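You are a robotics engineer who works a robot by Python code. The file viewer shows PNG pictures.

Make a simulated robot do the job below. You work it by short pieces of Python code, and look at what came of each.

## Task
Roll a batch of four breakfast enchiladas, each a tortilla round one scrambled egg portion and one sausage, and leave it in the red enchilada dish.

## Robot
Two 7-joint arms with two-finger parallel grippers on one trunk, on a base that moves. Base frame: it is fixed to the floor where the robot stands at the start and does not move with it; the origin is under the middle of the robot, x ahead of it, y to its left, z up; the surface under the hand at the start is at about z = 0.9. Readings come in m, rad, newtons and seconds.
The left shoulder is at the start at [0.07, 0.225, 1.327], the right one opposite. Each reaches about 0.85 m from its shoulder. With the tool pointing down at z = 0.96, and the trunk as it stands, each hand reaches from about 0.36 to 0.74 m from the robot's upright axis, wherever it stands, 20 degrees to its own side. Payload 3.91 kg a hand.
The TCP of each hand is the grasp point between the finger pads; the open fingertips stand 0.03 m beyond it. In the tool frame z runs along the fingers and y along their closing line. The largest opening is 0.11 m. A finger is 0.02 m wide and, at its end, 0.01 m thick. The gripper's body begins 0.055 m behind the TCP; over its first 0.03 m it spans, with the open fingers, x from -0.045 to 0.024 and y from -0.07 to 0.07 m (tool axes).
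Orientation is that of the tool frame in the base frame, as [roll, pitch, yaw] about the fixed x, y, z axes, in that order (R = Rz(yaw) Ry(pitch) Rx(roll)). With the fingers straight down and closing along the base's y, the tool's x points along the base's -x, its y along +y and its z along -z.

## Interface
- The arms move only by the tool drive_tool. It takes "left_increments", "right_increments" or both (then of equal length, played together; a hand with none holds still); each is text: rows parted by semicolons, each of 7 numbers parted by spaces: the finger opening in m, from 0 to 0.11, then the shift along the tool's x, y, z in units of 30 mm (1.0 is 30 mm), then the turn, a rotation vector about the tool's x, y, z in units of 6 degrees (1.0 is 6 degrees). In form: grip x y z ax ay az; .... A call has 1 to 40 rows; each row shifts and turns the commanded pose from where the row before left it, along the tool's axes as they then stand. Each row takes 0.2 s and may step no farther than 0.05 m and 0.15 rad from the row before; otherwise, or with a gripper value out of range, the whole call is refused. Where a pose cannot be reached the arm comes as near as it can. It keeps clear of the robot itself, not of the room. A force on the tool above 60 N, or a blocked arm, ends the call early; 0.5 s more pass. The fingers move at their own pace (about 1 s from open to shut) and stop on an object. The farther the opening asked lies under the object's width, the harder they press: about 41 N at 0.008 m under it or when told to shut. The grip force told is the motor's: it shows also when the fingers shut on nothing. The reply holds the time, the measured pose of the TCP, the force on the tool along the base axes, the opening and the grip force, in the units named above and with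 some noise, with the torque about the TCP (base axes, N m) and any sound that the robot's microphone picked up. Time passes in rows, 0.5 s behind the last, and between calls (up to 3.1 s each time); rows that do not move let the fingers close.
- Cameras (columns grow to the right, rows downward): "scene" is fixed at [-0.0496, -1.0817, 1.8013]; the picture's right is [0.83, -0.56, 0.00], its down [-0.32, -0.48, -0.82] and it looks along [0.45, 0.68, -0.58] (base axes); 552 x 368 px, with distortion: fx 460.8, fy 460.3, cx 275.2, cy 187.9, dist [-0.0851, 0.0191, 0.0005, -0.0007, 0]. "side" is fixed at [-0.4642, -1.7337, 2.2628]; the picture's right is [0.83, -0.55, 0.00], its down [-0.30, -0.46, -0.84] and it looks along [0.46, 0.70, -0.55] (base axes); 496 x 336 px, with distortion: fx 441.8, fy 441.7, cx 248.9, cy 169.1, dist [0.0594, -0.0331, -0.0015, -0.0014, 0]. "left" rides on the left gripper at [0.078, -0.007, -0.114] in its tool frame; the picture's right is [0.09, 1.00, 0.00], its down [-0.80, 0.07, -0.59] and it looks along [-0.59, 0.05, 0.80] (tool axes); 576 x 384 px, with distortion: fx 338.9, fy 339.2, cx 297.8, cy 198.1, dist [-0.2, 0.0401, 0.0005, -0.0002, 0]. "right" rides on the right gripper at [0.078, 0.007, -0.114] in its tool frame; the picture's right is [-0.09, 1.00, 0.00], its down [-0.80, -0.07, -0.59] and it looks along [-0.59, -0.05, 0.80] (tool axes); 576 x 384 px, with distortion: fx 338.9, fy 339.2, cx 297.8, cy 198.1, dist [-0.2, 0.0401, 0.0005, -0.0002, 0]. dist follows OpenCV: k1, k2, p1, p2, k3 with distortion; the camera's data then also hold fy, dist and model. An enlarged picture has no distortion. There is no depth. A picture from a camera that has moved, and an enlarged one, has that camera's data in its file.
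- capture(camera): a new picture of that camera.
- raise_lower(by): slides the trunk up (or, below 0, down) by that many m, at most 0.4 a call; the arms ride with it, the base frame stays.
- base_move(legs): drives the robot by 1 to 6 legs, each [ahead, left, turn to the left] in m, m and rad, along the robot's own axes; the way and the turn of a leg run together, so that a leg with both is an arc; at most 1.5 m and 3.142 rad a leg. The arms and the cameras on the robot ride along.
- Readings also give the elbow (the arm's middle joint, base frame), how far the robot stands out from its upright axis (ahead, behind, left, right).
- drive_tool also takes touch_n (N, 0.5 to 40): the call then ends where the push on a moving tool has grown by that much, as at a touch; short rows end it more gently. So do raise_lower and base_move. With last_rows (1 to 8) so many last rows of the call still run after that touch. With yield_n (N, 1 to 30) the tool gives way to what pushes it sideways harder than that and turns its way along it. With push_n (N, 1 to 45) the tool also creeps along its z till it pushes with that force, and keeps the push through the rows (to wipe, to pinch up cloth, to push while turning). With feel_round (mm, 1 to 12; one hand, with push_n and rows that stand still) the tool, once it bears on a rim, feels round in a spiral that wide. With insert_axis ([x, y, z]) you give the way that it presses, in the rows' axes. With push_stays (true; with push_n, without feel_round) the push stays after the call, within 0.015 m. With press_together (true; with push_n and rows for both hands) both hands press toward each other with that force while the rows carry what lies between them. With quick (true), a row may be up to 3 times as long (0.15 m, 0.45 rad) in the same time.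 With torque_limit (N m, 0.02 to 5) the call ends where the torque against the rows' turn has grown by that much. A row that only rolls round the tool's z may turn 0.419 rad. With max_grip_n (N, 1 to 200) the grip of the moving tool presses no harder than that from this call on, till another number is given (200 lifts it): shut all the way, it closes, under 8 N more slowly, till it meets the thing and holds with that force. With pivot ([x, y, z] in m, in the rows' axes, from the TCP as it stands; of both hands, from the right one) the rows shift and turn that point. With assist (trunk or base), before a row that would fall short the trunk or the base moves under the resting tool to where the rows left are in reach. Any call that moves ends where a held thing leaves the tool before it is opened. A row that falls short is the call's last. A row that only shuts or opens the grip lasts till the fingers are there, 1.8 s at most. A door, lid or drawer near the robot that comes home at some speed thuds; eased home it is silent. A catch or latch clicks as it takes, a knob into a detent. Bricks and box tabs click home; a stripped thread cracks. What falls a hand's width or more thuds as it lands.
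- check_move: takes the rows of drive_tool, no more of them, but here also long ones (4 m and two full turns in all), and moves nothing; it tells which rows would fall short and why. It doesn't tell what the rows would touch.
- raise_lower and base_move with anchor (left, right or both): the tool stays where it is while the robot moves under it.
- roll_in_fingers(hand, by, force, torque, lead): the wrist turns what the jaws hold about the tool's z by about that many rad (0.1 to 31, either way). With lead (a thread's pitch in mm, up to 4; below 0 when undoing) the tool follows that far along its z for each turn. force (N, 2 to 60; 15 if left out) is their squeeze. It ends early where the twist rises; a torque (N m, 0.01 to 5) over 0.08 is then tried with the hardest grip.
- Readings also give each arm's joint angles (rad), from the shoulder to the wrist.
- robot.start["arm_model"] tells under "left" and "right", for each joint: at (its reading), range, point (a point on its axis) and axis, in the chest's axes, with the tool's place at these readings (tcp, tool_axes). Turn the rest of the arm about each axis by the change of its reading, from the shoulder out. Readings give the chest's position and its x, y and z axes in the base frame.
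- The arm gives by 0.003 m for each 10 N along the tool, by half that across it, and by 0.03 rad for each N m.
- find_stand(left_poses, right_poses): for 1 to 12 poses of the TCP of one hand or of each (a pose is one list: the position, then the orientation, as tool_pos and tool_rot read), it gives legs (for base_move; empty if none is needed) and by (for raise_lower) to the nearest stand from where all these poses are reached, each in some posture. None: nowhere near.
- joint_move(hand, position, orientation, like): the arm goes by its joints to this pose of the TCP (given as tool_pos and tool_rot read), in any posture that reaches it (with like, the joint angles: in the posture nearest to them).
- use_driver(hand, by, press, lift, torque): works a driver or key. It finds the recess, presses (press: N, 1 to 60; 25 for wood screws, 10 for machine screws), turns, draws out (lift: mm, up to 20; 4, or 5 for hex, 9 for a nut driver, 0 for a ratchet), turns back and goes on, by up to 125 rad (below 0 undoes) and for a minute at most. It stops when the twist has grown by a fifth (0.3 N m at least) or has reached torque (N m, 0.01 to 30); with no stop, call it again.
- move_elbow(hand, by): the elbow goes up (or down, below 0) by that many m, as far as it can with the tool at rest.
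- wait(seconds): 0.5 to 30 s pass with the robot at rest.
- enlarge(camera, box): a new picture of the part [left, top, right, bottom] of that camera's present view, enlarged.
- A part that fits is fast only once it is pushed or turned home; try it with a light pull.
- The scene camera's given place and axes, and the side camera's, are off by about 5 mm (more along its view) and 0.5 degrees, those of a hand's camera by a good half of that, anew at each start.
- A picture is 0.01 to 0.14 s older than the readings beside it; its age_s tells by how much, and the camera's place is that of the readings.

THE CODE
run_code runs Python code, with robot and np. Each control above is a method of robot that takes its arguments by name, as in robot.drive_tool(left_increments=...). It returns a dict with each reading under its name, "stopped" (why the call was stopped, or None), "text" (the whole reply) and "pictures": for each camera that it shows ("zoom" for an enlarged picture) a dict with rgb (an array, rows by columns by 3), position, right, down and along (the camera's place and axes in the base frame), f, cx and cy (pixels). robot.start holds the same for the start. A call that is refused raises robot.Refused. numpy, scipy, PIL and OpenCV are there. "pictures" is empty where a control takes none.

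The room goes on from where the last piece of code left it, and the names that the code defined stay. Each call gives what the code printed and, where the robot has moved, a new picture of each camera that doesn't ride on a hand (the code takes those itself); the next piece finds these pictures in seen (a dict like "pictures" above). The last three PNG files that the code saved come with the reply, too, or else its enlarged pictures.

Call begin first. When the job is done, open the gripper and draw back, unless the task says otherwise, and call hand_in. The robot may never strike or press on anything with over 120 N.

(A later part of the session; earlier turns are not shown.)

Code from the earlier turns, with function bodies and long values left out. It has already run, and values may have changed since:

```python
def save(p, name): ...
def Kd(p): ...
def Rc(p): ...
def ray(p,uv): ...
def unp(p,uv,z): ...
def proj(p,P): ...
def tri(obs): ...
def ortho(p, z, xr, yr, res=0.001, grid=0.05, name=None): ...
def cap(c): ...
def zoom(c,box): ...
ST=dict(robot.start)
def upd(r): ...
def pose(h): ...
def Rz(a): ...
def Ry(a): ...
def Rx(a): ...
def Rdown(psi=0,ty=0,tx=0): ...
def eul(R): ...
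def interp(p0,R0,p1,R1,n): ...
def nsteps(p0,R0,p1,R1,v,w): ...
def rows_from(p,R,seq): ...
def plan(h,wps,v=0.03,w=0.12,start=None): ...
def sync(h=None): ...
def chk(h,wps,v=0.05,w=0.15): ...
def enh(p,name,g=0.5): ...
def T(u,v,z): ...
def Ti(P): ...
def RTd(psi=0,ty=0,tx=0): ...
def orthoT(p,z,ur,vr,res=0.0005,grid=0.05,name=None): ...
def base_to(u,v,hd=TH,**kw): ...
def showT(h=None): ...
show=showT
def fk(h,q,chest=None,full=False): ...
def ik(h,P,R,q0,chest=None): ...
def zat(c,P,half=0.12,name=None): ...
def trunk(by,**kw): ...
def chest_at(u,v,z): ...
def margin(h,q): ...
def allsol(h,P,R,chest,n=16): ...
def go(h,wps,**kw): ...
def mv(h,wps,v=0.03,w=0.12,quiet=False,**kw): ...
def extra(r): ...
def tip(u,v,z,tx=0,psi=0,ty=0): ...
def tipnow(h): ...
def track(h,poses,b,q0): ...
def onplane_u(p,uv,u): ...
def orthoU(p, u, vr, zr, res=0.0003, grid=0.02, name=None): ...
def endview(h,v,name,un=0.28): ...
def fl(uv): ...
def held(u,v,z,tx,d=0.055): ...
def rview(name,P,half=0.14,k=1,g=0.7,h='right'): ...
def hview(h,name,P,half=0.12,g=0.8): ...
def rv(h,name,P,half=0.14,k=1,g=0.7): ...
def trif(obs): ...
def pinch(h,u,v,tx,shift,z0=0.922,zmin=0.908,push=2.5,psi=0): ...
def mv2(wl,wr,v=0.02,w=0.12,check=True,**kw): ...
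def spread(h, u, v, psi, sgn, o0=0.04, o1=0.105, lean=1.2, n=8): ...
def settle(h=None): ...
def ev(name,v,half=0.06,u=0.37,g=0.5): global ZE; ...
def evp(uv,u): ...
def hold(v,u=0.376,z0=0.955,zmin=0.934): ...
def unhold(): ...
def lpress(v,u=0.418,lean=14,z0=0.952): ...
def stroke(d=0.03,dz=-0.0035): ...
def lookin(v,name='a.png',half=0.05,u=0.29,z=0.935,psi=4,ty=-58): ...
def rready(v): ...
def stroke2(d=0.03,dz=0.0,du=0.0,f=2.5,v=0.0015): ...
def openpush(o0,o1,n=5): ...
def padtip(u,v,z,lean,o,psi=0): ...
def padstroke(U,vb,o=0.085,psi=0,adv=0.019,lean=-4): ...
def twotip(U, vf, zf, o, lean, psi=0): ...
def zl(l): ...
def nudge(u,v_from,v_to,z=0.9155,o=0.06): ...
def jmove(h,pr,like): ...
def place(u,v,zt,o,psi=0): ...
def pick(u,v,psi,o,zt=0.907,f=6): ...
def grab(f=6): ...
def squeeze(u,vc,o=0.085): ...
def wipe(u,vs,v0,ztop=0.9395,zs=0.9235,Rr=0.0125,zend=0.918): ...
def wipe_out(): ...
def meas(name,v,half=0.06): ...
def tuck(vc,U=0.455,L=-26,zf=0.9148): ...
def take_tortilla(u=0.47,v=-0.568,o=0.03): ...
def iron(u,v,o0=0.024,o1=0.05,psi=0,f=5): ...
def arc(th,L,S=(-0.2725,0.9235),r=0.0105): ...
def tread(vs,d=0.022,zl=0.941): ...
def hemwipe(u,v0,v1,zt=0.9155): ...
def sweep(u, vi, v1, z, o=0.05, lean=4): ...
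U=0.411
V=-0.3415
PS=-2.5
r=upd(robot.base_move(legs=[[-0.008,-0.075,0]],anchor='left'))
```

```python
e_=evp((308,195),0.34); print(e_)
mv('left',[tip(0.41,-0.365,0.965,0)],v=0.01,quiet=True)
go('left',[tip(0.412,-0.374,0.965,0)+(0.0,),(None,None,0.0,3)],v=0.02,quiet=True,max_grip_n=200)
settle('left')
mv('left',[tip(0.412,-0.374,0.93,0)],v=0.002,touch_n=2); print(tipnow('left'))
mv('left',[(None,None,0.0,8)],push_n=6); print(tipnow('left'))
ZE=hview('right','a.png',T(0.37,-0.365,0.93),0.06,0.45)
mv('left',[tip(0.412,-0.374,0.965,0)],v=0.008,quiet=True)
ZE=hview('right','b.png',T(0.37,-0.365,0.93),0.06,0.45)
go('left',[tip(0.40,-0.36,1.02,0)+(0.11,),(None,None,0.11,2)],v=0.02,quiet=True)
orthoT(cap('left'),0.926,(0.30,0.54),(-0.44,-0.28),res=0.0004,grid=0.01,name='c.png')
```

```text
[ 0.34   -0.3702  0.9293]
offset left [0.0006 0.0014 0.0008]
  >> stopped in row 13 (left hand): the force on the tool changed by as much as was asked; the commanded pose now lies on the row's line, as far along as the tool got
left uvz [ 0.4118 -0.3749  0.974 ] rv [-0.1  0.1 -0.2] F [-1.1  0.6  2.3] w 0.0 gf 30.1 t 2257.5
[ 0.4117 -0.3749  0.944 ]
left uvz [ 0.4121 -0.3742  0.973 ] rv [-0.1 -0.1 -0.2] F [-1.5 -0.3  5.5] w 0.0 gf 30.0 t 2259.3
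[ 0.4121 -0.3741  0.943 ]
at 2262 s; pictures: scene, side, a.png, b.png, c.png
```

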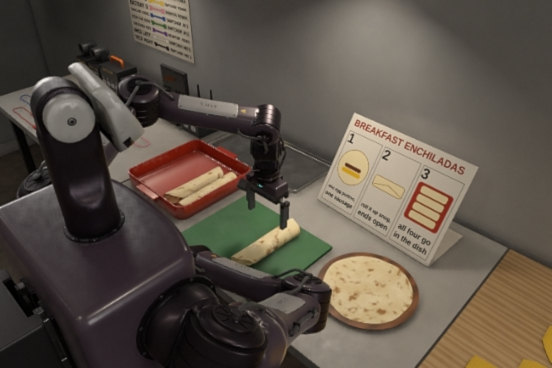

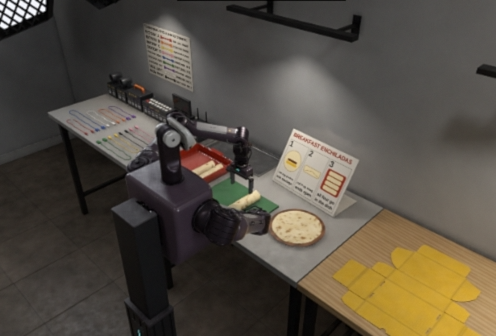

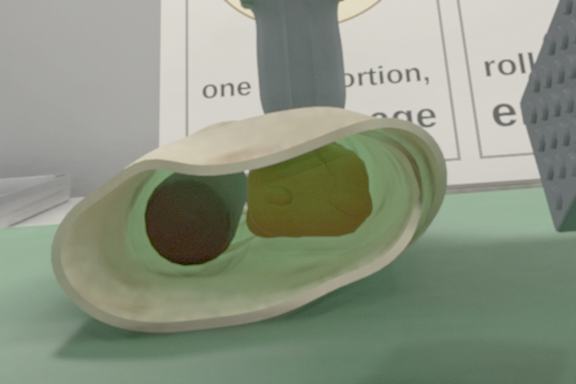

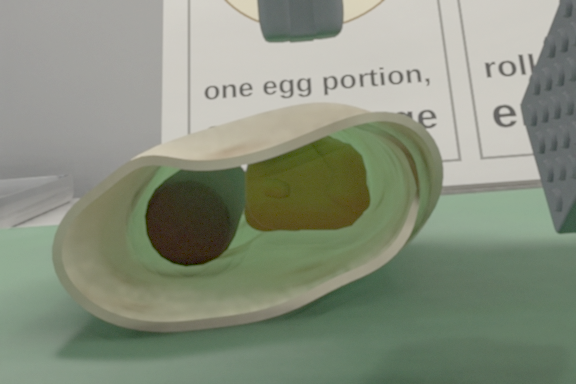

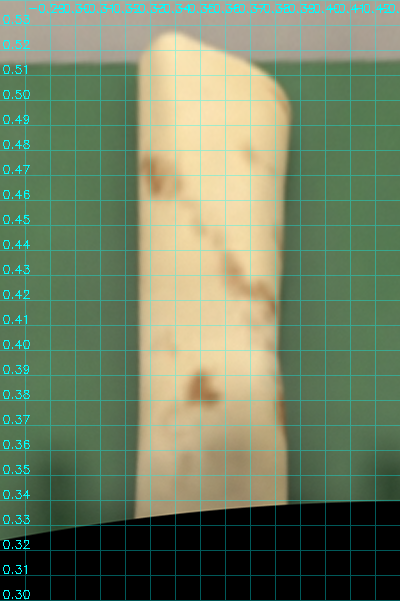

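```python
U=0.411; V=-0.364
go('left',[tip(U,V,0.97,7,0)+(0.068,),(None,None,0.068,2),tip(U,V,0.95,7,0)],v=0.02,quiet=True,max_grip_n=200)
settle('left')
mv('left',[tip(U,V,0.938,7,0)],v=0.005,touch_n=3,quiet=True)
mv('left',[tip(U,V,0.919,7,0)],v=0.003,touch_n=3)
print(tipnow('left'))
mv('left',[(None,None,0.02,1),(None,None,0.02,3)],max_grip_n=7)
ZE=hview('right','a.png',T(0.37,-0.365,0.93),0.06,0.45)
mv('left',[tip(U,V,0.955,7,0)],v=0.005)
ZE=hview('right','b.png',T(0.37,-0.365,0.945),0.08,0.45)
zat('scene',T(0.41,-0.36,0.95),0.14,'c.png')
```

```text
offset left [ 0.0009  0.0009 -0.003 ]
left uvz [ 0.4109 -0.3612  0.9479] rv [ 7.2  0.2 -0.1] F [-0.3 -0.1 -0.3] w 0.068 gf 0.0 t 2266.6
[ 0.4108 -0.365   0.9181]
left uvz [ 0.4113 -0.3621  0.9491] rv [ 7.2  0.1 -0.1] F [0.6 0.7 3.3] w 0.0516 gf 7.9 t 2269.2
left uvz [ 0.4094 -0.3623  0.9854] rv [ 7.2  0.1 -0.1] F [-0.1 -0.2 -1.6] w 0.0509 gf 6.2 t 2271.1
at 2272 s; pictures: scene, side, a.png, b.png, c.png
```

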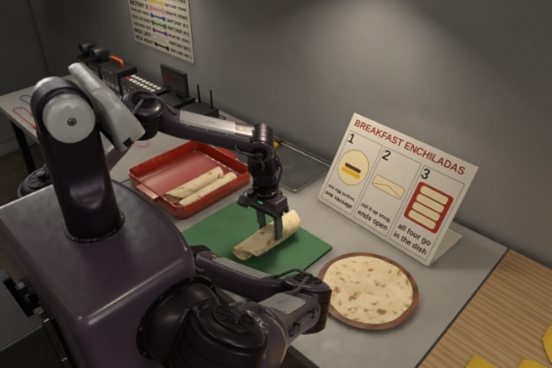

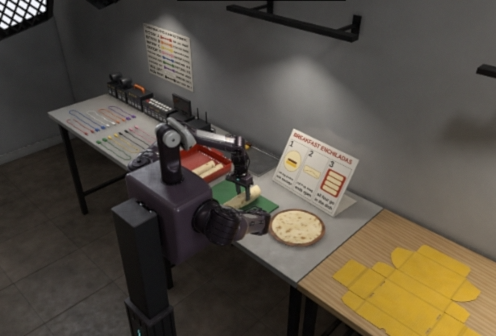

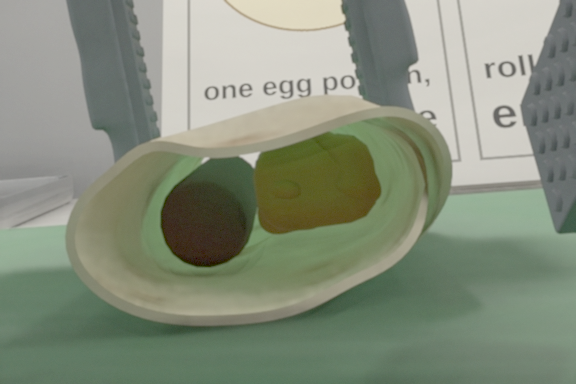

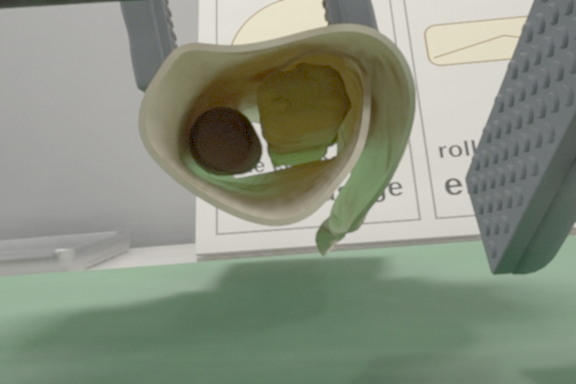

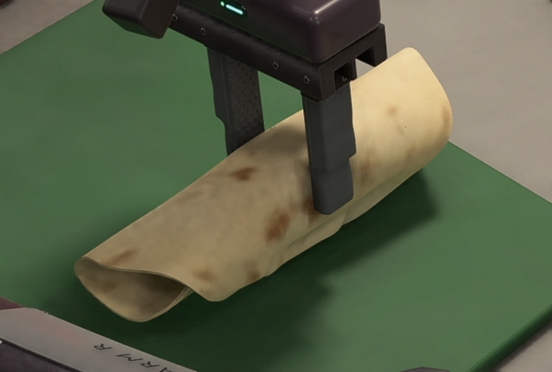

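```python
go('left',[tip(0.412,-0.364,1.02,0,0)],v=0.012,w=0.05)
go('right',[tip(0.262,-0.44,0.985,0,10,-55),tip(0.32,-0.55,1.03,0,15,-50),tip(0.36,-0.66,1.05,0,15,-20),tip(0.36,-0.68,1.08,0,0,0)],v=0.04,w=0.15)
base_to(-0.13,-0.11)
go('left',[tip(0.45,0.135,1.02,0,0)],v=0.015,w=0.05)
z=cap('left'); orthoT(z,0.925,(0.30,0.62),(-0.12,0.24),res=0.0006,grid=0.02,name='a.png')
```

```text
left uvz [ 0.4112 -0.3651  1.0505] rv [-0.   0.  -0.1] F [ 0.4 -0.2 -1. ] w 0.0509 gf 6.0 t 2275.7
right uvz [ 0.3621 -0.6814  1.1098] rv [-0.4 -0.1 -0.2] F [0.7 0.4 0.2] w 0.0901 gf 0.1 t 2279.1
base [-0.1329 -0.11    0.    ] 12.83425461093044
left uvz [0.4509 0.1376 1.0509] rv [ 0.  -0.1  0.1] F [-0.5  0.2 -1.3] w 0.0509 gf 6.5 t 2297.1
at 2298 s; pictures: scene, side, a.png
```

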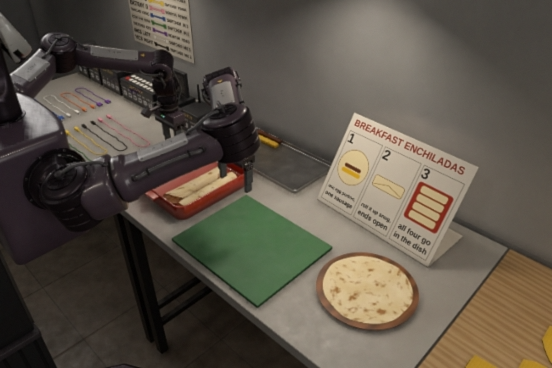

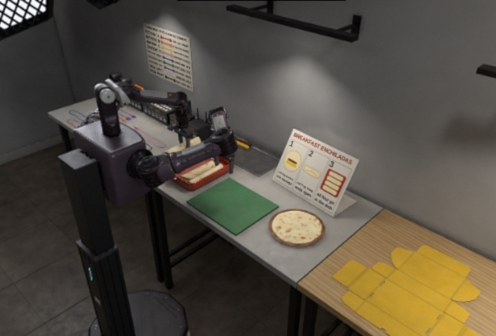

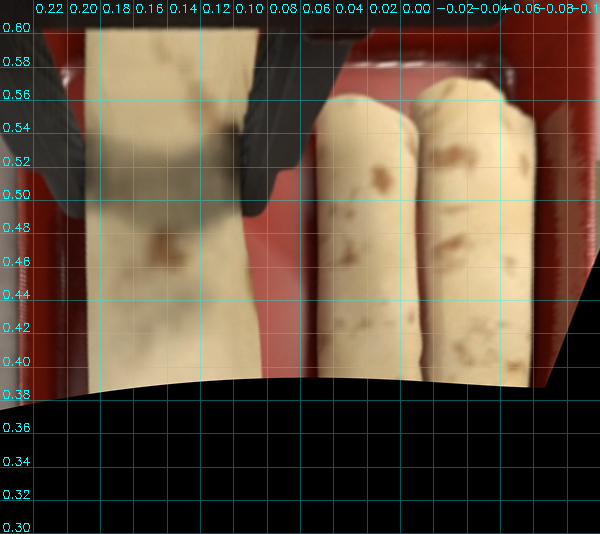

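```python
vc=0.088; UU=0.455; L=-24; v0=vc+0.05
go('left',[tip(UU,v0,0.99,L),tip(UU,v0,0.962,L)],v=0.01,w=0.05,quiet=True)
w=[tip(UU,v0,0.952,L),tip(UU,v0-0.013,0.941,L),tip(UU,v0-0.026,0.931,L+3),tip(UU,v0-0.038,0.9235,-11),tip(UU,v0-0.046,0.918,-1),tip(UU,vc,0.9145,6)]
chk('left',w); settle('left')
mv('left',w[:3],v=0.003,w=0.04,touch_n=5)
hview('left','a.png',T(0.44,0.10,0.93),0.12)
mv('left',w[3:],v=0.003,w=0.04,touch_n=6)
upd(robot.wait(seconds=0.5)); show('left'); print(tipnow('left'))
hview('left','b.png',T(0.44,0.08,0.93),0.12)
```

```text
every row is in reach
offset left [0.0022 0.0026 0.0007]
left uvz [0.4561 0.1013 0.9569] rv [-21.1  -0.1   0.2] F [-0.1 -0.6 -1.5] w 0.0512 gf 6.6 t 2305.1
left uvz [0.4556 0.0906 0.944 ] rv [ 5.7 -0.   0.3] F [0.5 0.5 0.3] w 0.0512 gf 7.0 t 2308.5
left uvz [0.4557 0.0907 0.9441] rv [ 5.6 -0.1  0.3] F [-0.7 -0.1  0.5] w 0.0512 gf 6.8 t 2309.2
[0.4558 0.0878 0.9142]
Traceback (most recent call last):
  File "code358", line 9, in <module>
    hview('left','b.png',T(0.44,0.08,0.93),0.12)
    ~~~~~^^^^^^^^^^^^^^^^^^^^^^^^^^^^^^^^^^^^^^^
  File "code81", line 4, in hview
    z=zat(h,P,half); Image.fromarray((255*(z['rgb'][::-1,::-1]/255.)**g).astype(np.uint8)).save(name); return z
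  File "code12", line 8, in zat
    z=zoom(c,[cx-a,cy-b,cx+a,cy+b])
  File "code2", line 56, in zoom
    return robot.enlarge(camera=c,box=[int(b) for b in box])['pictures']['zoom']
           ~~~~~~~~~~~~~^^^^^^^^^^^^^^^^^^^^^^^^^^^^^^^^^^^^
Refused: -2 is not a number from 0 to 576
at 2309 s; pictures: scene, side, a.png
```

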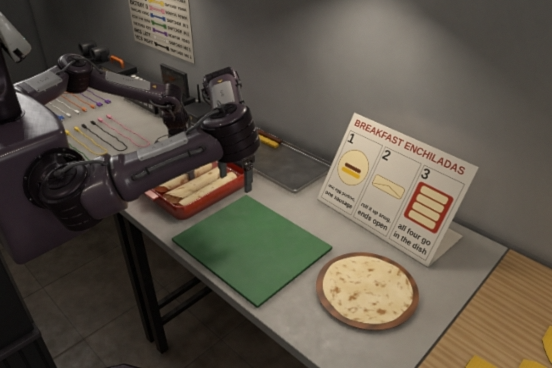

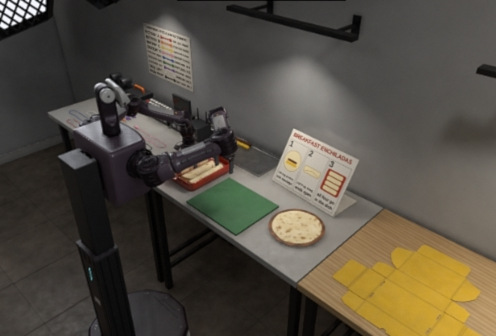

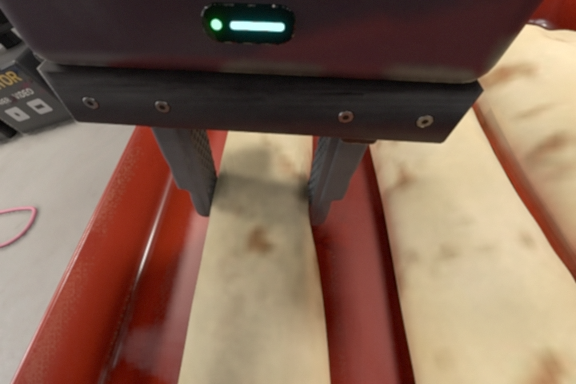

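```python
hview('left','c.png',T(0.44,0.08,0.93),0.10)
settle('left')
mv('left',[(None,None,0.058,1),(None,None,0.058,3)],max_grip_n=200)
mv('left',[tip(0.455,0.0885,0.93,3),tip(0.455,0.089,0.965,0)],v=0.005)
go('left',[tip(0.42,0.08,1.06,0)+(0.11,),(None,None,0.11,1)],v=0.03,quiet=True)
z=cap('left'); orthoT(z,0.925,(0.30,0.62),(-0.12,0.24),res=0.0006,grid=0.02,name='a.png')
go('left',[tip(0.35,0.06,1.03,0)],v=0.03,quiet=True)
hview('left','b.png',T(0.38,0.05,0.92),0.12,0.6)
```

```text
offset left [ 0.0007 -0.0004 -0.0002]
left uvz [0.4554 0.0906 0.9438] rv [ 6.1 -0.4  0.2] F [-1.   0.2 -0.5] w 0.0583 gf 0.0 t 2310.8
left uvz [0.4542 0.0873 0.9937] rv [ 0.1 -0.2 -0.1] F [-0.3  0.5 -0.2] w 0.0583 gf 0.0 t 2314.2
at 2317 s; pictures: scene, side, c.png, a.png, b.png
```

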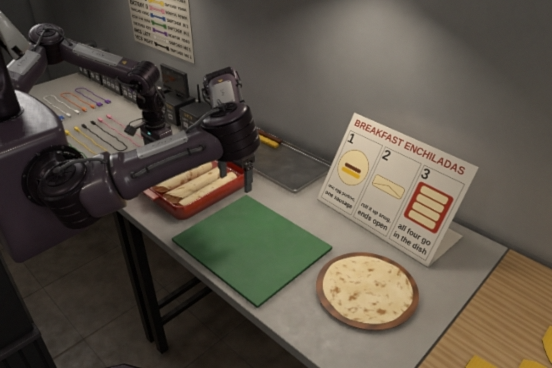

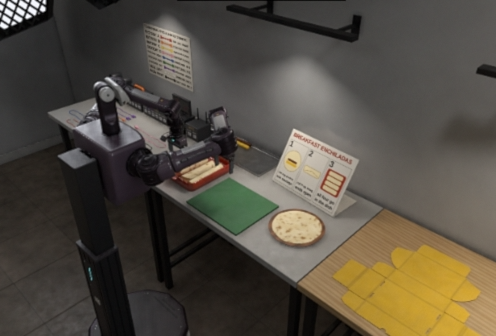

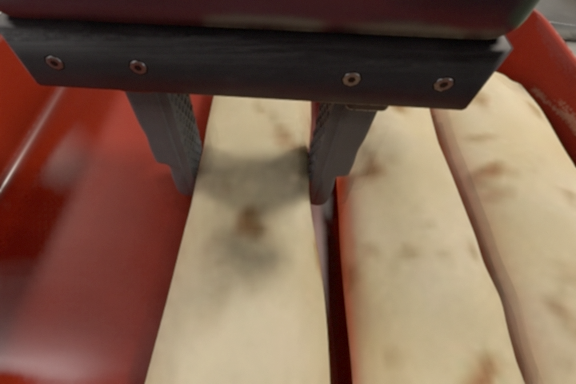

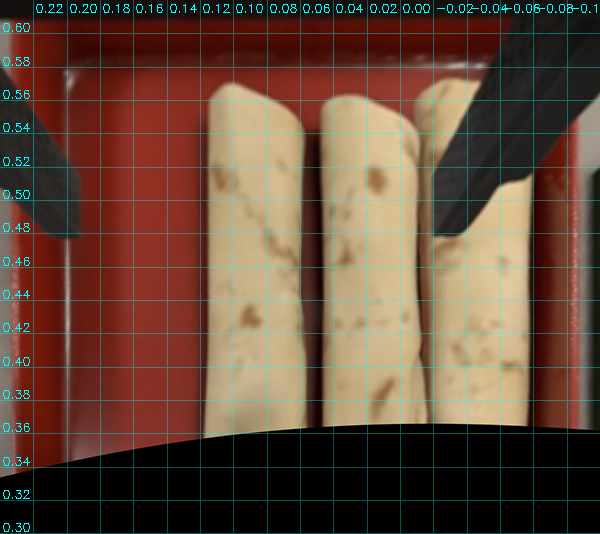

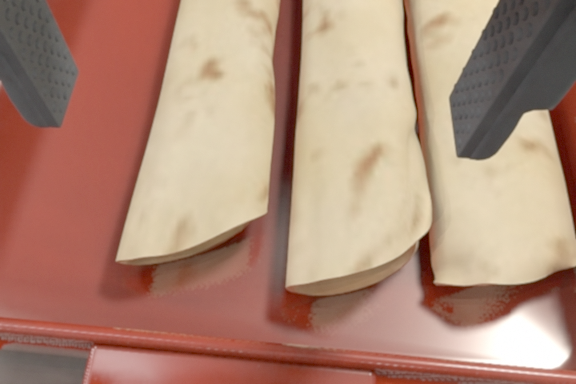

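```python
nudge(0.455,0.117,0.098,z=0.913)
go('left',[tip(0.42,0.09,1.06,0)],v=0.03,quiet=True)
z=cap('left'); orthoT(z,0.925,(0.30,0.62),(-0.12,0.24),res=0.0006,grid=0.02,name='a.png')
```

```text
offset left [ 0.0002 -0.0009  0.0001]
left uvz [0.4554 0.1335 0.9416] rv [-0.1  0.1 89.7] F [-0.6  0.  -0.9] w 0.0597 gf 0.1 t 2323.0
left uvz [0.4556 0.1071 0.9413] rv [-0.2  0.2 89.7] F [0.2 0.8 0. ] w 0.0597 gf 0.1 t 2325.1
[0.4556 0.1072 0.9113]
at 2331 s; pictures: scene, side, a.png
```

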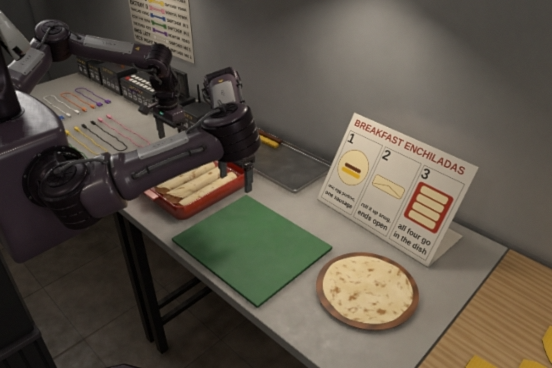

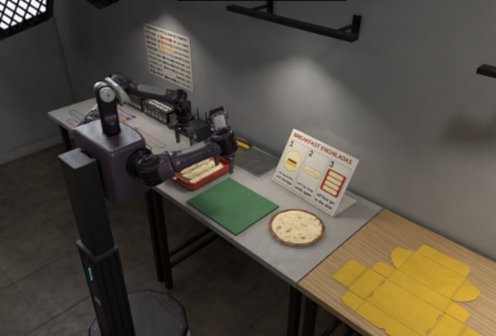

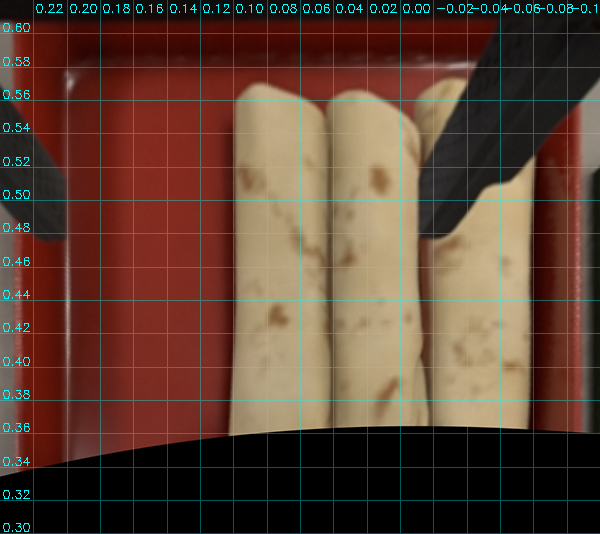

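```python
go('left',[tip(0.30,0.20,1.12,0)],v=0.04,quiet=True)
base_to(-0.10,-0.33)
show()
go('right',[tip(0.42,-0.65,1.10,0,0,0)],v=0.04)
z=cap('right'); orthoT(z,0.912,(0.33,0.61),(-0.79,-0.51),res=0.0005,grid=0.02,name='a.png')
zat('scene',T(0.47,-0.65,0.91),0.15,'c.png')
```

```text
base [-0.0999 -0.3311  0.    ] 12.547775713365029
left uvz [ 0.33   -0.0211  1.1477] rv [-0.2 -0.2 -0.1] F [ 0.6 -1.   2.1] w 0.1096 gf 0.0 t 2334.9
right uvz [ 0.4236 -0.468   1.1082] rv [-0.4 -0.1 -0.6] F [ 0.5  0.6 -1.1] w 0.0901 gf 0.0 t 2334.9
right uvz [ 0.4198 -0.6523  1.128 ] rv [-0.5  0.2 -0.1] F [ 0.4  0.  -1.1] w 0.0901 gf 0.1 t 2336.4
at 2336 s; pictures: scene, side, a.png, c.png
```

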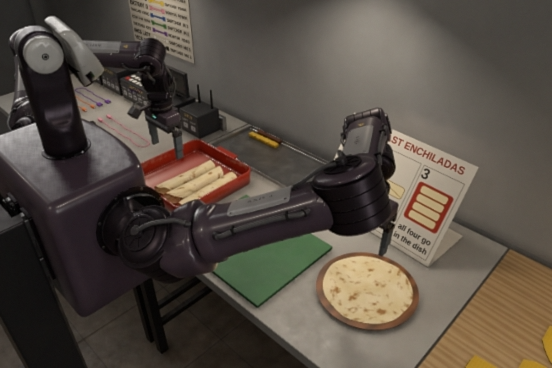

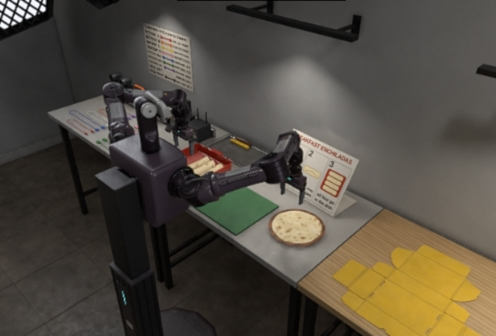

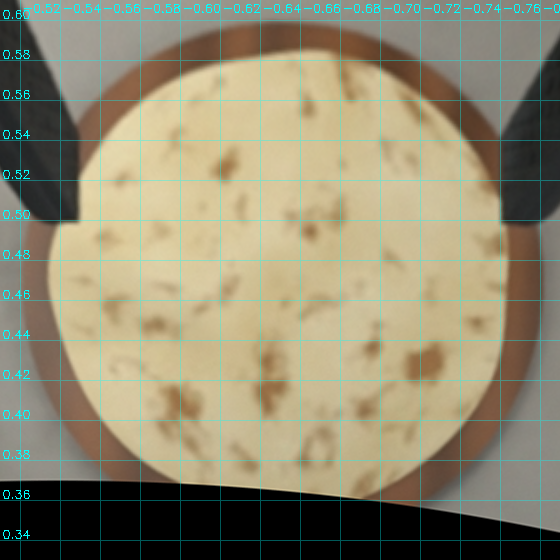

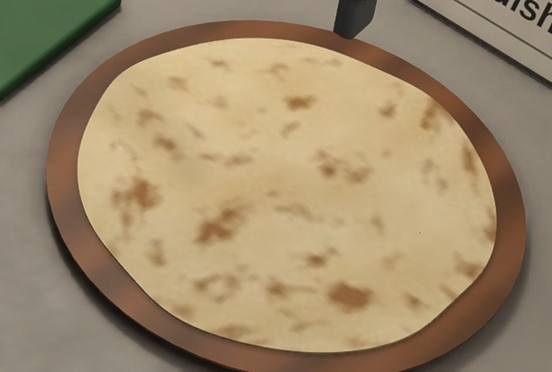

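```python
go('left',[tip(0.33,0.06,1.12,0)],v=0.04,quiet=True)
take_tortilla(0.472,-0.569,0.03)
if ST['right_gripper_width']>0.0012: mv('right',[tip(0.472,-0.569,0.935)],v=0.006)
zat('scene',T(0.47,-0.60,0.92),0.12,'c.png')
hview('right','a.png',T(0.46,-0.57,0.92),0.08)
```

```text
offset right [ 0.001   0.0005 -0.0004]
  >> stopped in row 8 (right hand): the force on the tool changed by as much as was asked; the commanded pose now lies on the row's line, as far along as the tool got
right uvz [ 0.4726 -0.5687  0.941 ] rv [ 0.1 -0.  -0. ] F [ 0.4  0.2 -0.1] w 0.0302 gf 0.1 t 2343.0
[ 0.4726 -0.5687  0.911 ]
right uvz [ 0.4725 -0.5686  0.9409] rv [ 0.1 -0.1 -0.2] F [0.9 0.3 1.9] w 0.0001 gf 27.8 t 2346.8
[ 0.4725 -0.5686  0.9109]
at 2347 s; pictures: scene, side, c.png, a.png
```

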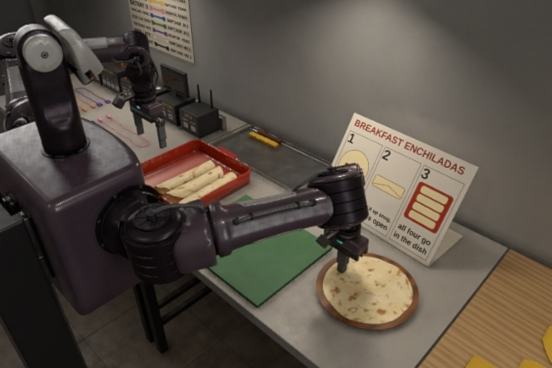

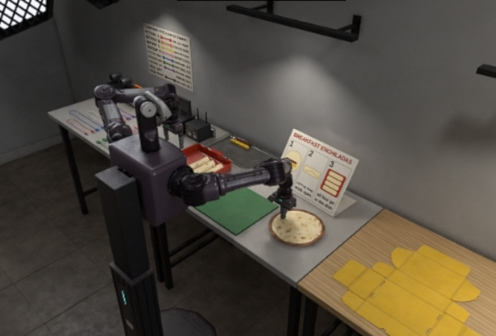

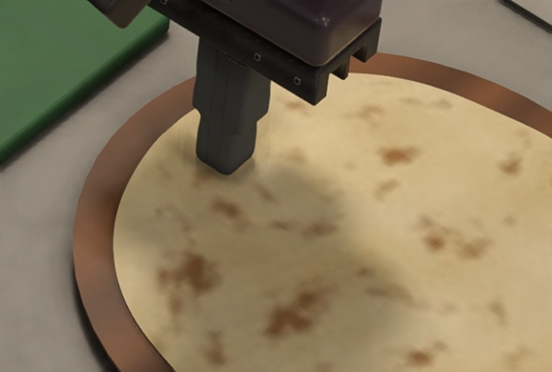

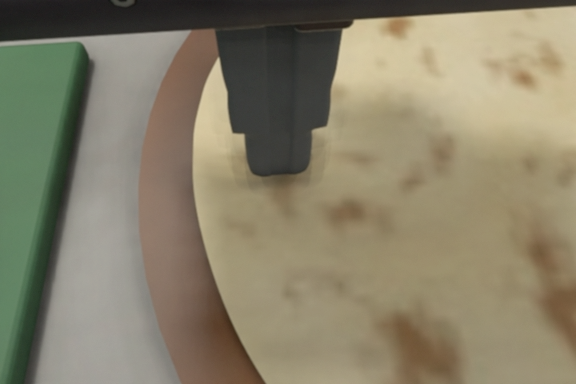

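```python
mv('right',[tip(0.472,-0.569,0.922),tip(0.472,-0.574,0.935)+(0.035,),(None,None,0.035,2)],v=0.008,quiet=True,max_grip_n=200)
settle('right')
z=cap('right'); orthoT(z,0.911,(0.42,0.53),(-0.62,-0.50),res=0.00025,grid=0.01,name='b.png')
mv('right',[tip(0.472,-0.574,0.92)],v=0.008,quiet=True)
mv('right',[tip(0.472,-0.574,0.903)],v=0.002,touch_n=2); print(tipnow('right'))
mv('right',[(None,None,0.035,4)],push_n=5); print(tipnow('right'))
mv('right',[(None,None,0.0,1),(None,None,0.0,3)],push_n=5,max_grip_n=15); print(tipnow('right'))
if ST['right_gripper_width']>0.0012: mv('right',[tip(0.472,-0.574,0.935)],v=0.006)
zat('scene',T(0.47,-0.60,0.92),0.12,'c.png')
hview('right','a.png',T(0.46,-0.57,0.92),0.08)
```

```text
offset right [-0.0012 -0.     -0.0009]
  >> stopped in row 7 (right hand): the force on the tool changed by as much as was asked; the commanded pose now lies on the row's line, as far along as the tool got
right uvz [ 0.4713 -0.574   0.9434] rv [ 0.1  0.2 -0.1] F [ 0.9 -0.2 -0.6] w 0.0349 gf 0.0 t 2351.2
[ 0.4712 -0.5741  0.9134]
right uvz [ 0.4715 -0.5741  0.9431] rv [ 0.1  0.1 -0. ] F [-0.4 -1.4  5.7] w 0.0349 gf 0.0 t 2352.2
[ 0.4715 -0.5741  0.9131]
right uvz [ 0.4723 -0.5743  0.942 ] rv [ 0.1 -0.2 -0. ] F [ 0.  -0.4  5.7] w 0.0034 gf 15.4 t 2355.6
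[ 0.4724 -0.5743  0.912 ]
right uvz [ 0.4721 -0.5742  0.963 ] rv [ 0.1 -0.  -0. ] F [ 0.  -0.3  0.2] w 0.0034 gf 15.4 t 2356.8
at 2357 s; pictures: scene, side, b.png, c.png, a.png
```

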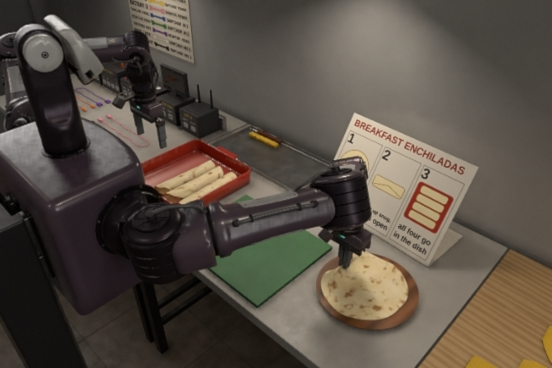

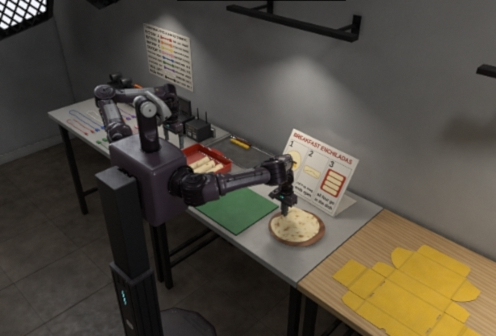

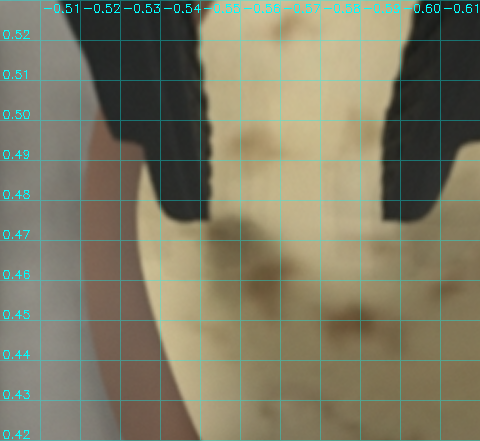

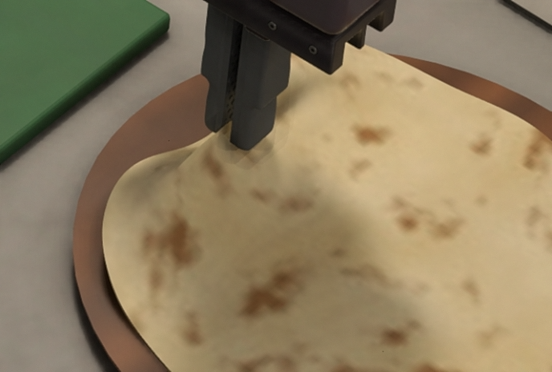

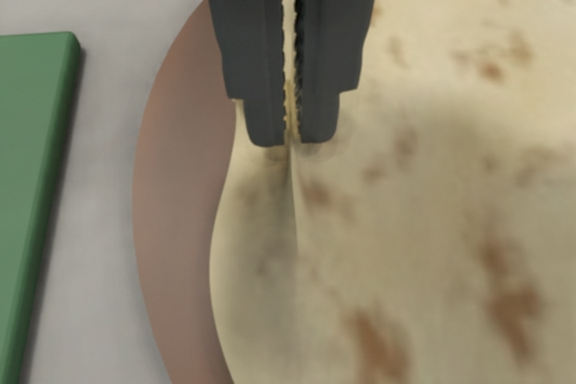

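```python
go('right',[tip(0.468,-0.58,0.97),tip(0.465,-0.565,1.02),tip(0.44,-0.51,1.048),tip(0.405,-0.44,1.085),tip(0.40,-0.39,1.075)],v=0.012)
zat('scene',T(0.42,-0.45,0.96),0.22,'b.png')
go('right',[tip(0.40,-0.33,1.03),tip(0.40,-0.265,0.982,-10),tip(0.40,-0.19,0.945,-30)],v=0.012)
settle('right')
hview('right','a.png',T(0.39,-0.20,0.92),0.09)
zat('scene',T(0.40,-0.28,0.93),0.2,'c.png')
```

```text
right uvz [ 0.3995 -0.3886  1.1033] rv [ 0.1 -0.  -0. ] F [-0.4  0.4 -1.3] w 0.0034 gf 16.0 t 2362.9
right uvz [ 0.4008 -0.2046  0.9701] rv [-30.2   0.3   0.1] F [-0.3 -0.3 -0.1] w 0.0034 gf 15.5 t 2368.2
offset right [ 0.0008  0.0001 -0.0007]
at 2369 s; pictures: scene, side, b.png, a.png, c.png
```

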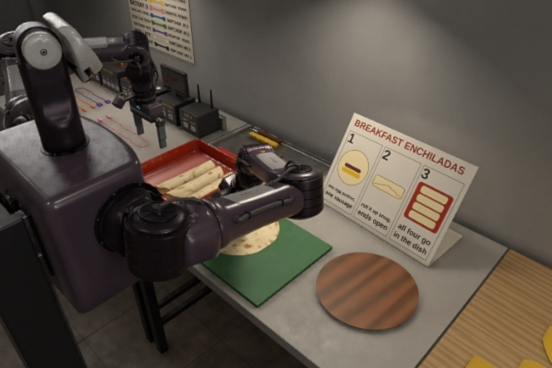

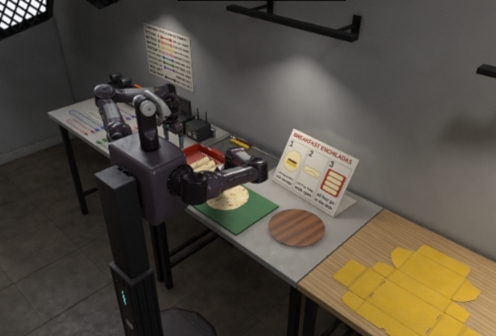

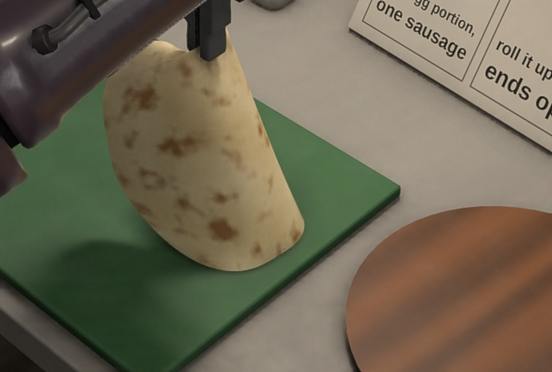

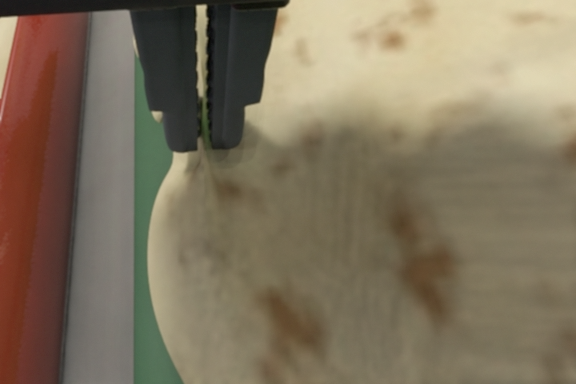

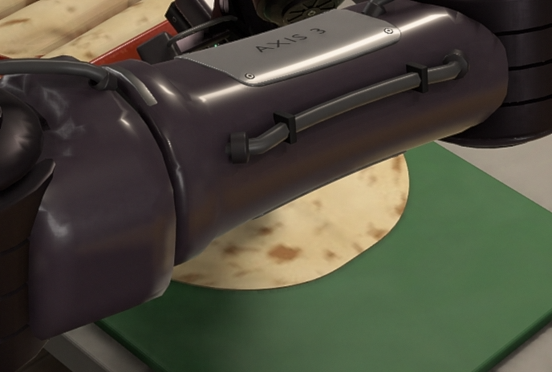

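```python
go('right',[tip(0.40,-0.187,0.934,-30),tip(0.40,-0.196,0.923,-24)],v=0.005,w=0.08)
mv('right',[tip(0.40,-0.202,0.9185,-6)],v=0.003,w=0.08,touch_n=2)
mv('right',[(None,None,0.034,1),(None,None,0.034,2),tip(0.40,-0.202,0.96,0)],v=0.01,max_grip_n=200)
go('right',[tip(0.38,-0.30,1.08,0)+(0.11,),tip(0.38,-0.42,1.12,0),tip(0.33,-0.53,1.12,0)],v=0.04,quiet=True)
go('left',[tip(0.345,-0.22,1.10,0,0,0)],v=0.04,quiet=True)
z=cap('left'); orthoT(z,0.914,(0.26,0.55),(-0.44,-0.12),res=0.0005,grid=0.02,name='b.png')
go('left',[tip(0.37,-0.19,0.97,0,0,-10)],v=0.04,quiet=True)
hview('left','a.png',T(0.40,-0.19,0.915),0.07,0.8)
```

```text
right uvz [ 0.4001 -0.2071  0.9481] rv [-24.2   0.3  -0.1] F [-0.1  0.6  0.1] w 0.0034 gf 15.3 t 2371.0
  >> stopped in row 4 (right hand): the force on the tool changed by as much as was asked; the commanded pose now lies on the row's line, as far along as the tool got
right uvz [ 0.3996 -0.2032  0.9471] rv [-7.7  0.1  0.1] F [-0.6  0.2  2.9] w 0.0032 gf 15.5 t 2372.6
right uvz [ 0.4002 -0.2032  0.9895] rv [-1.2  0.1  0.1] F [ 0.3  0.3 -0.9] w 0.0343 gf 0.0 t 2375.5
at 2383 s; pictures: scene, side, b.png, a.png
```

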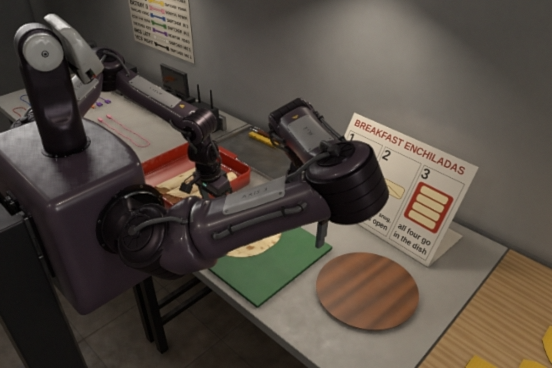

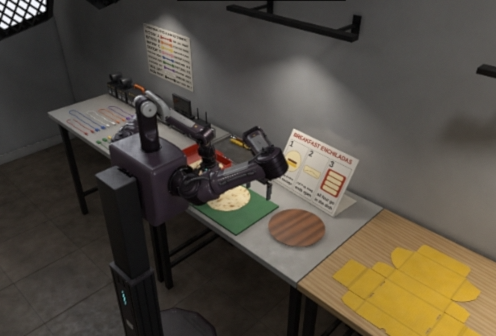

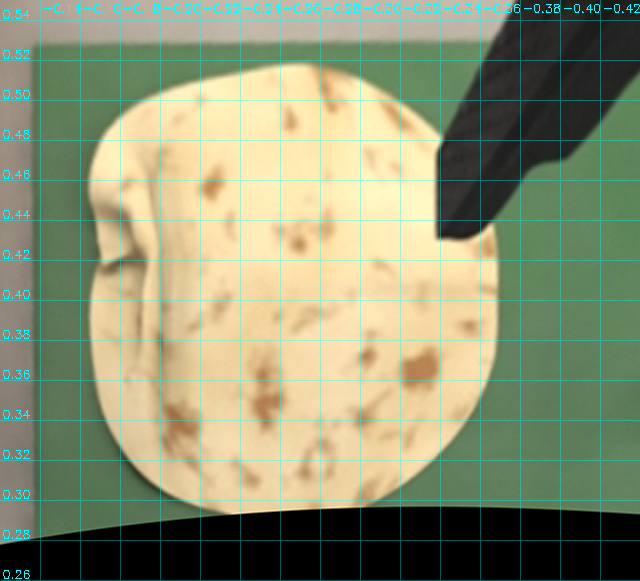

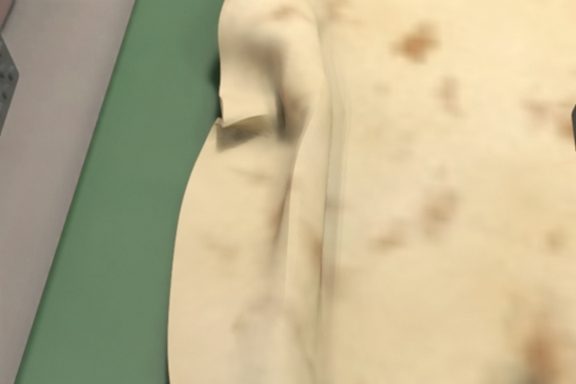

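```python
iron(0.400,-0.196,0.024,0.054)
mv('left',[tip(0.40,-0.196,0.95)],v=0.015,quiet=True)
go('left',[tip(0.385,-0.20,0.985,0,0,0)+(0.11,),(None,None,0.11,1)],v=0.04,quiet=True)
hview('left','a.png',T(0.41,-0.19,0.915),0.08,0.8)
z=cap('left'); orthoT(z,0.914,(0.33,0.50),(-0.26,-0.12),res=0.0003,grid=0.01,name='b.png')
```

```text
offset left [ 0.0017 -0.0012 -0.0024]
  >> stopped in row 8 (left hand): the force on the tool changed by as much as was asked; the commanded pose now lies on the row's line, as far along as the tool got
[ 0.4011 -0.1975  0.9137]
left uvz [ 0.4006 -0.1976  0.9432] rv [ 0.  -0.2 -0. ] F [-0.   1.8  4.5] w 0.0537 gf 0.0 t 2391.0
[ 0.4007 -0.1976  0.9132]
at 2393 s; pictures: scene, side, a.png, b.png
```

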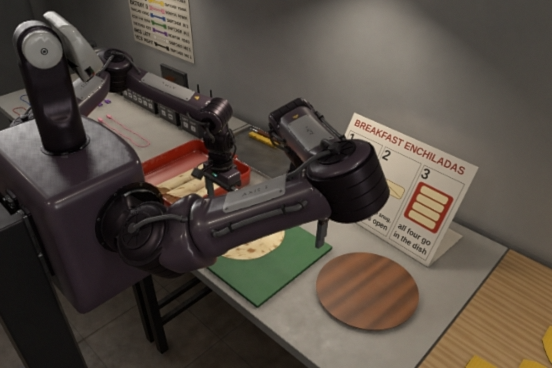

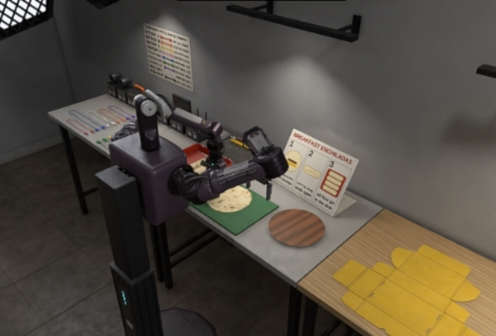

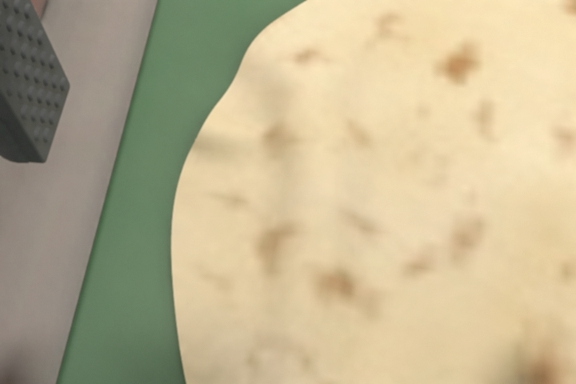

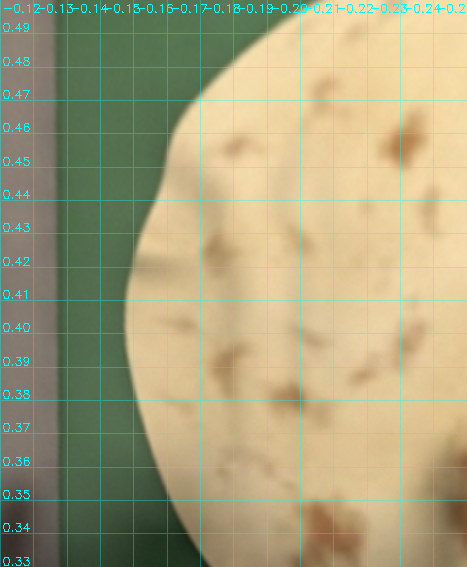

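```python
go('left',[tip(0.345,-0.27,1.12,0,0,0)],v=0.04,quiet=True)
z=cap('left'); orthoT(z,0.914,(0.26,0.55),(-0.44,-0.12),res=0.0005,grid=0.02,name='a.png')
go('left',[tip(0.42,-0.10,1.12,0,0,0)],v=0.04,quiet=True)
go('right',[tip(0.24,-0.52,1.16,0)],v=0.04,quiet=True)
r=upd(robot.raise_lower(by=-0.06)); extra(r); upd(robot.wait(seconds=0.5)); sync()
base_to(0.17,-0.20)
show()
go('left',[tip(0.76,0.08,1.06,0,0,0)],v=0.04,quiet=True)
z=cap('left'); orthoT(z,0.917,(0.74,0.90),(-0.04,0.22),res=0.0004,grid=0.01,name='b.png')
```

```text
base [ 0.1701 -0.2038  0.    ] 12.37588837482578
left uvz [0.6907 0.0299 1.0875] rv [-0.  -0.1  0. ] F [-0.3 -0.1  0. ] w 0.1101 gf 0.1 t 2404.0
right uvz [ 0.5101 -0.3944  1.1235] rv [-1.3  0.1  0.1] F [-0.5 -0.5  0.3] w 0.11 gf 0.1 t 2404.0
at 2405 s; pictures: scene, side, a.png, b.png
```

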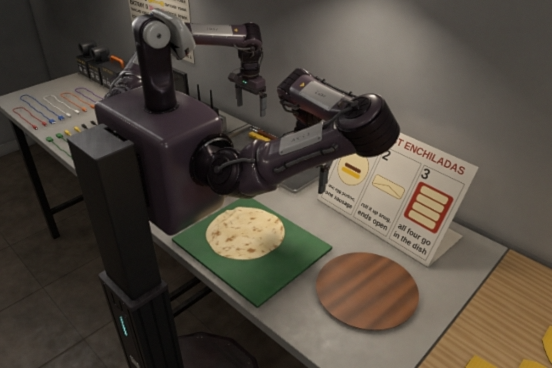

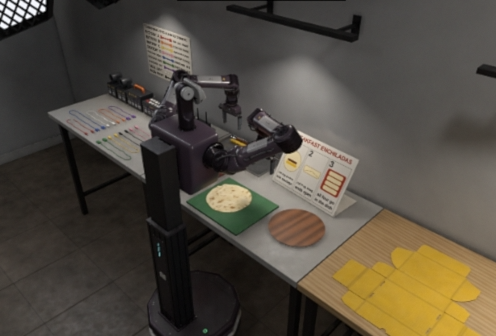

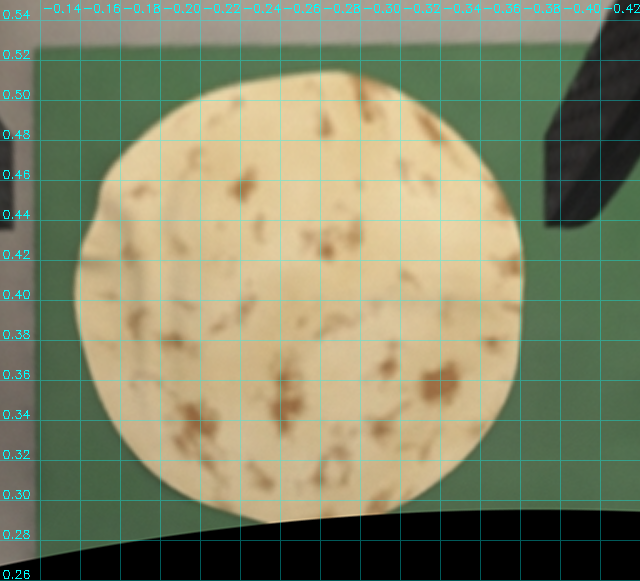

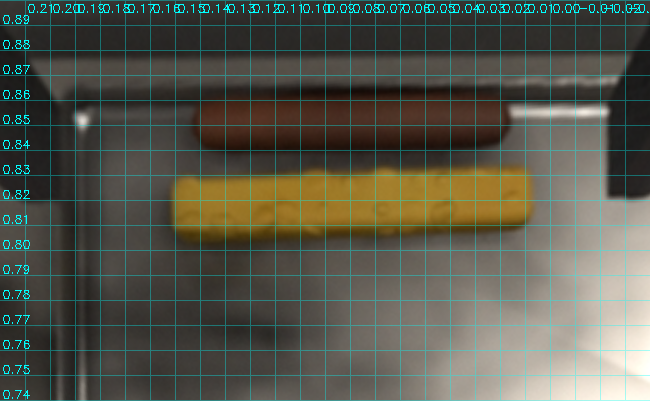

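```python
PS=-88
go('left',[tip(0.76,0.079,1.02,0,PS),tip(0.8115,0.079,0.98,0,PS)+(0.044,),(None,None,0.044,2),tip(0.8115,0.079,0.94,0,PS)],v=0.03,w=0.15,max_grip_n=200)
settle('left')
mv('left',[tip(0.8115,0.079,0.932,0,PS)],v=0.005,quiet=True)
z=cap('left'); orthoT(z,0.925,(0.77,0.88),(0.0,0.16),res=0.0003,grid=0.01,name='b.png')
mv('left',[tip(0.8115,0.079,0.919,0,PS)],v=0.002,touch_n=2.5); print(tipnow('left'))
hview('left','a.png',T(0.82,0.079,0.92),0.07,0.8)
```

```text
left uvz [0.8111 0.0796 0.9727] rv [-0.2 -0.  87.8] F [0.2 0.7 0.8] w 0.044 gf 0.0 t 2409.6
offset left [-0.0003  0.0007  0.0027]
  >> stopped in row 7 (left hand): the force on the tool changed by as much as was asked; the commanded pose now lies on the row's line, as far along as the tool got
left uvz [0.8126 0.0786 0.9493] rv [-0.3 -0.1 87.8] F [0.  0.2 0. ] w 0.044 gf 0.1 t 2413.3
[0.8127 0.0786 0.9193]
at 2413 s; pictures: scene, side, b.png, a.png
```

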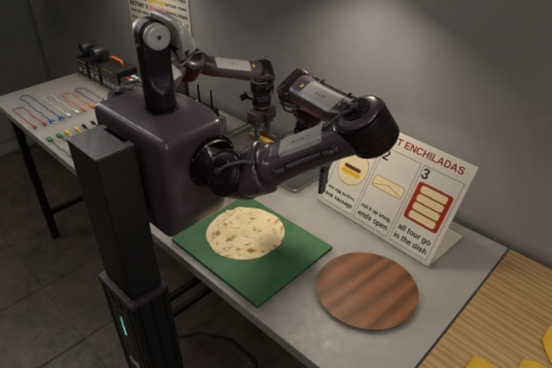

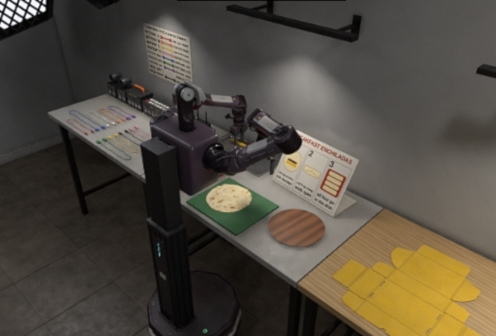

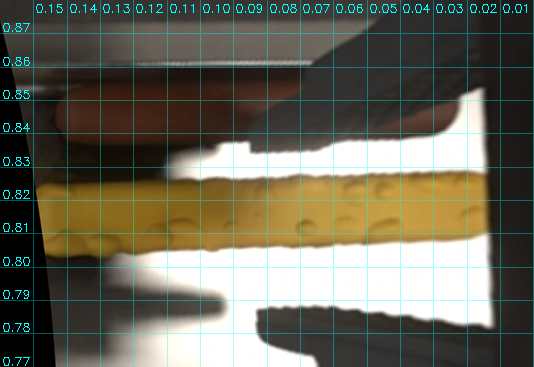

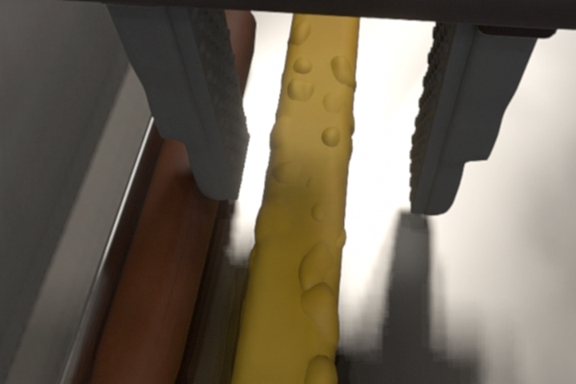

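```python
settle('left')
mv('left',[tip(0.8065,0.079,0.918,0,PS)],v=0.002,touch_n=4,quiet=True)
mv('left',[tip(0.8065,0.079,0.907,0,PS)],v=0.003,touch_n=3); print(tipnow('left'))
grab(6)
hview('left','a.png',T(0.806,0.079,0.97),0.10,0.8)
```

```text
offset left [ 0.001  -0.0004 -0.0001]
left uvz [0.8061 0.0783 0.937 ] rv [-0.2 -0.  87.8] F [ 0.6 -0.6  0.4] w 0.044 gf 0.2 t 2416.7
[0.8062 0.0784 0.907 ]
left uvz [0.8056 0.0792 0.9363] rv [ 0.   0.  88.2] F [-0.5  0.4  0.1] w 0.0269 gf 5.4 t 2420.7
[0.8056 0.0792 0.9063]
left uvz [0.8062 0.0783 0.9982] rv [ 0.   0.  88.2] F [-0.2  0.6 -0.9] w 0.0269 gf 4.4 t 2422.1
at 2422 s; pictures: scene, side, a.png
```

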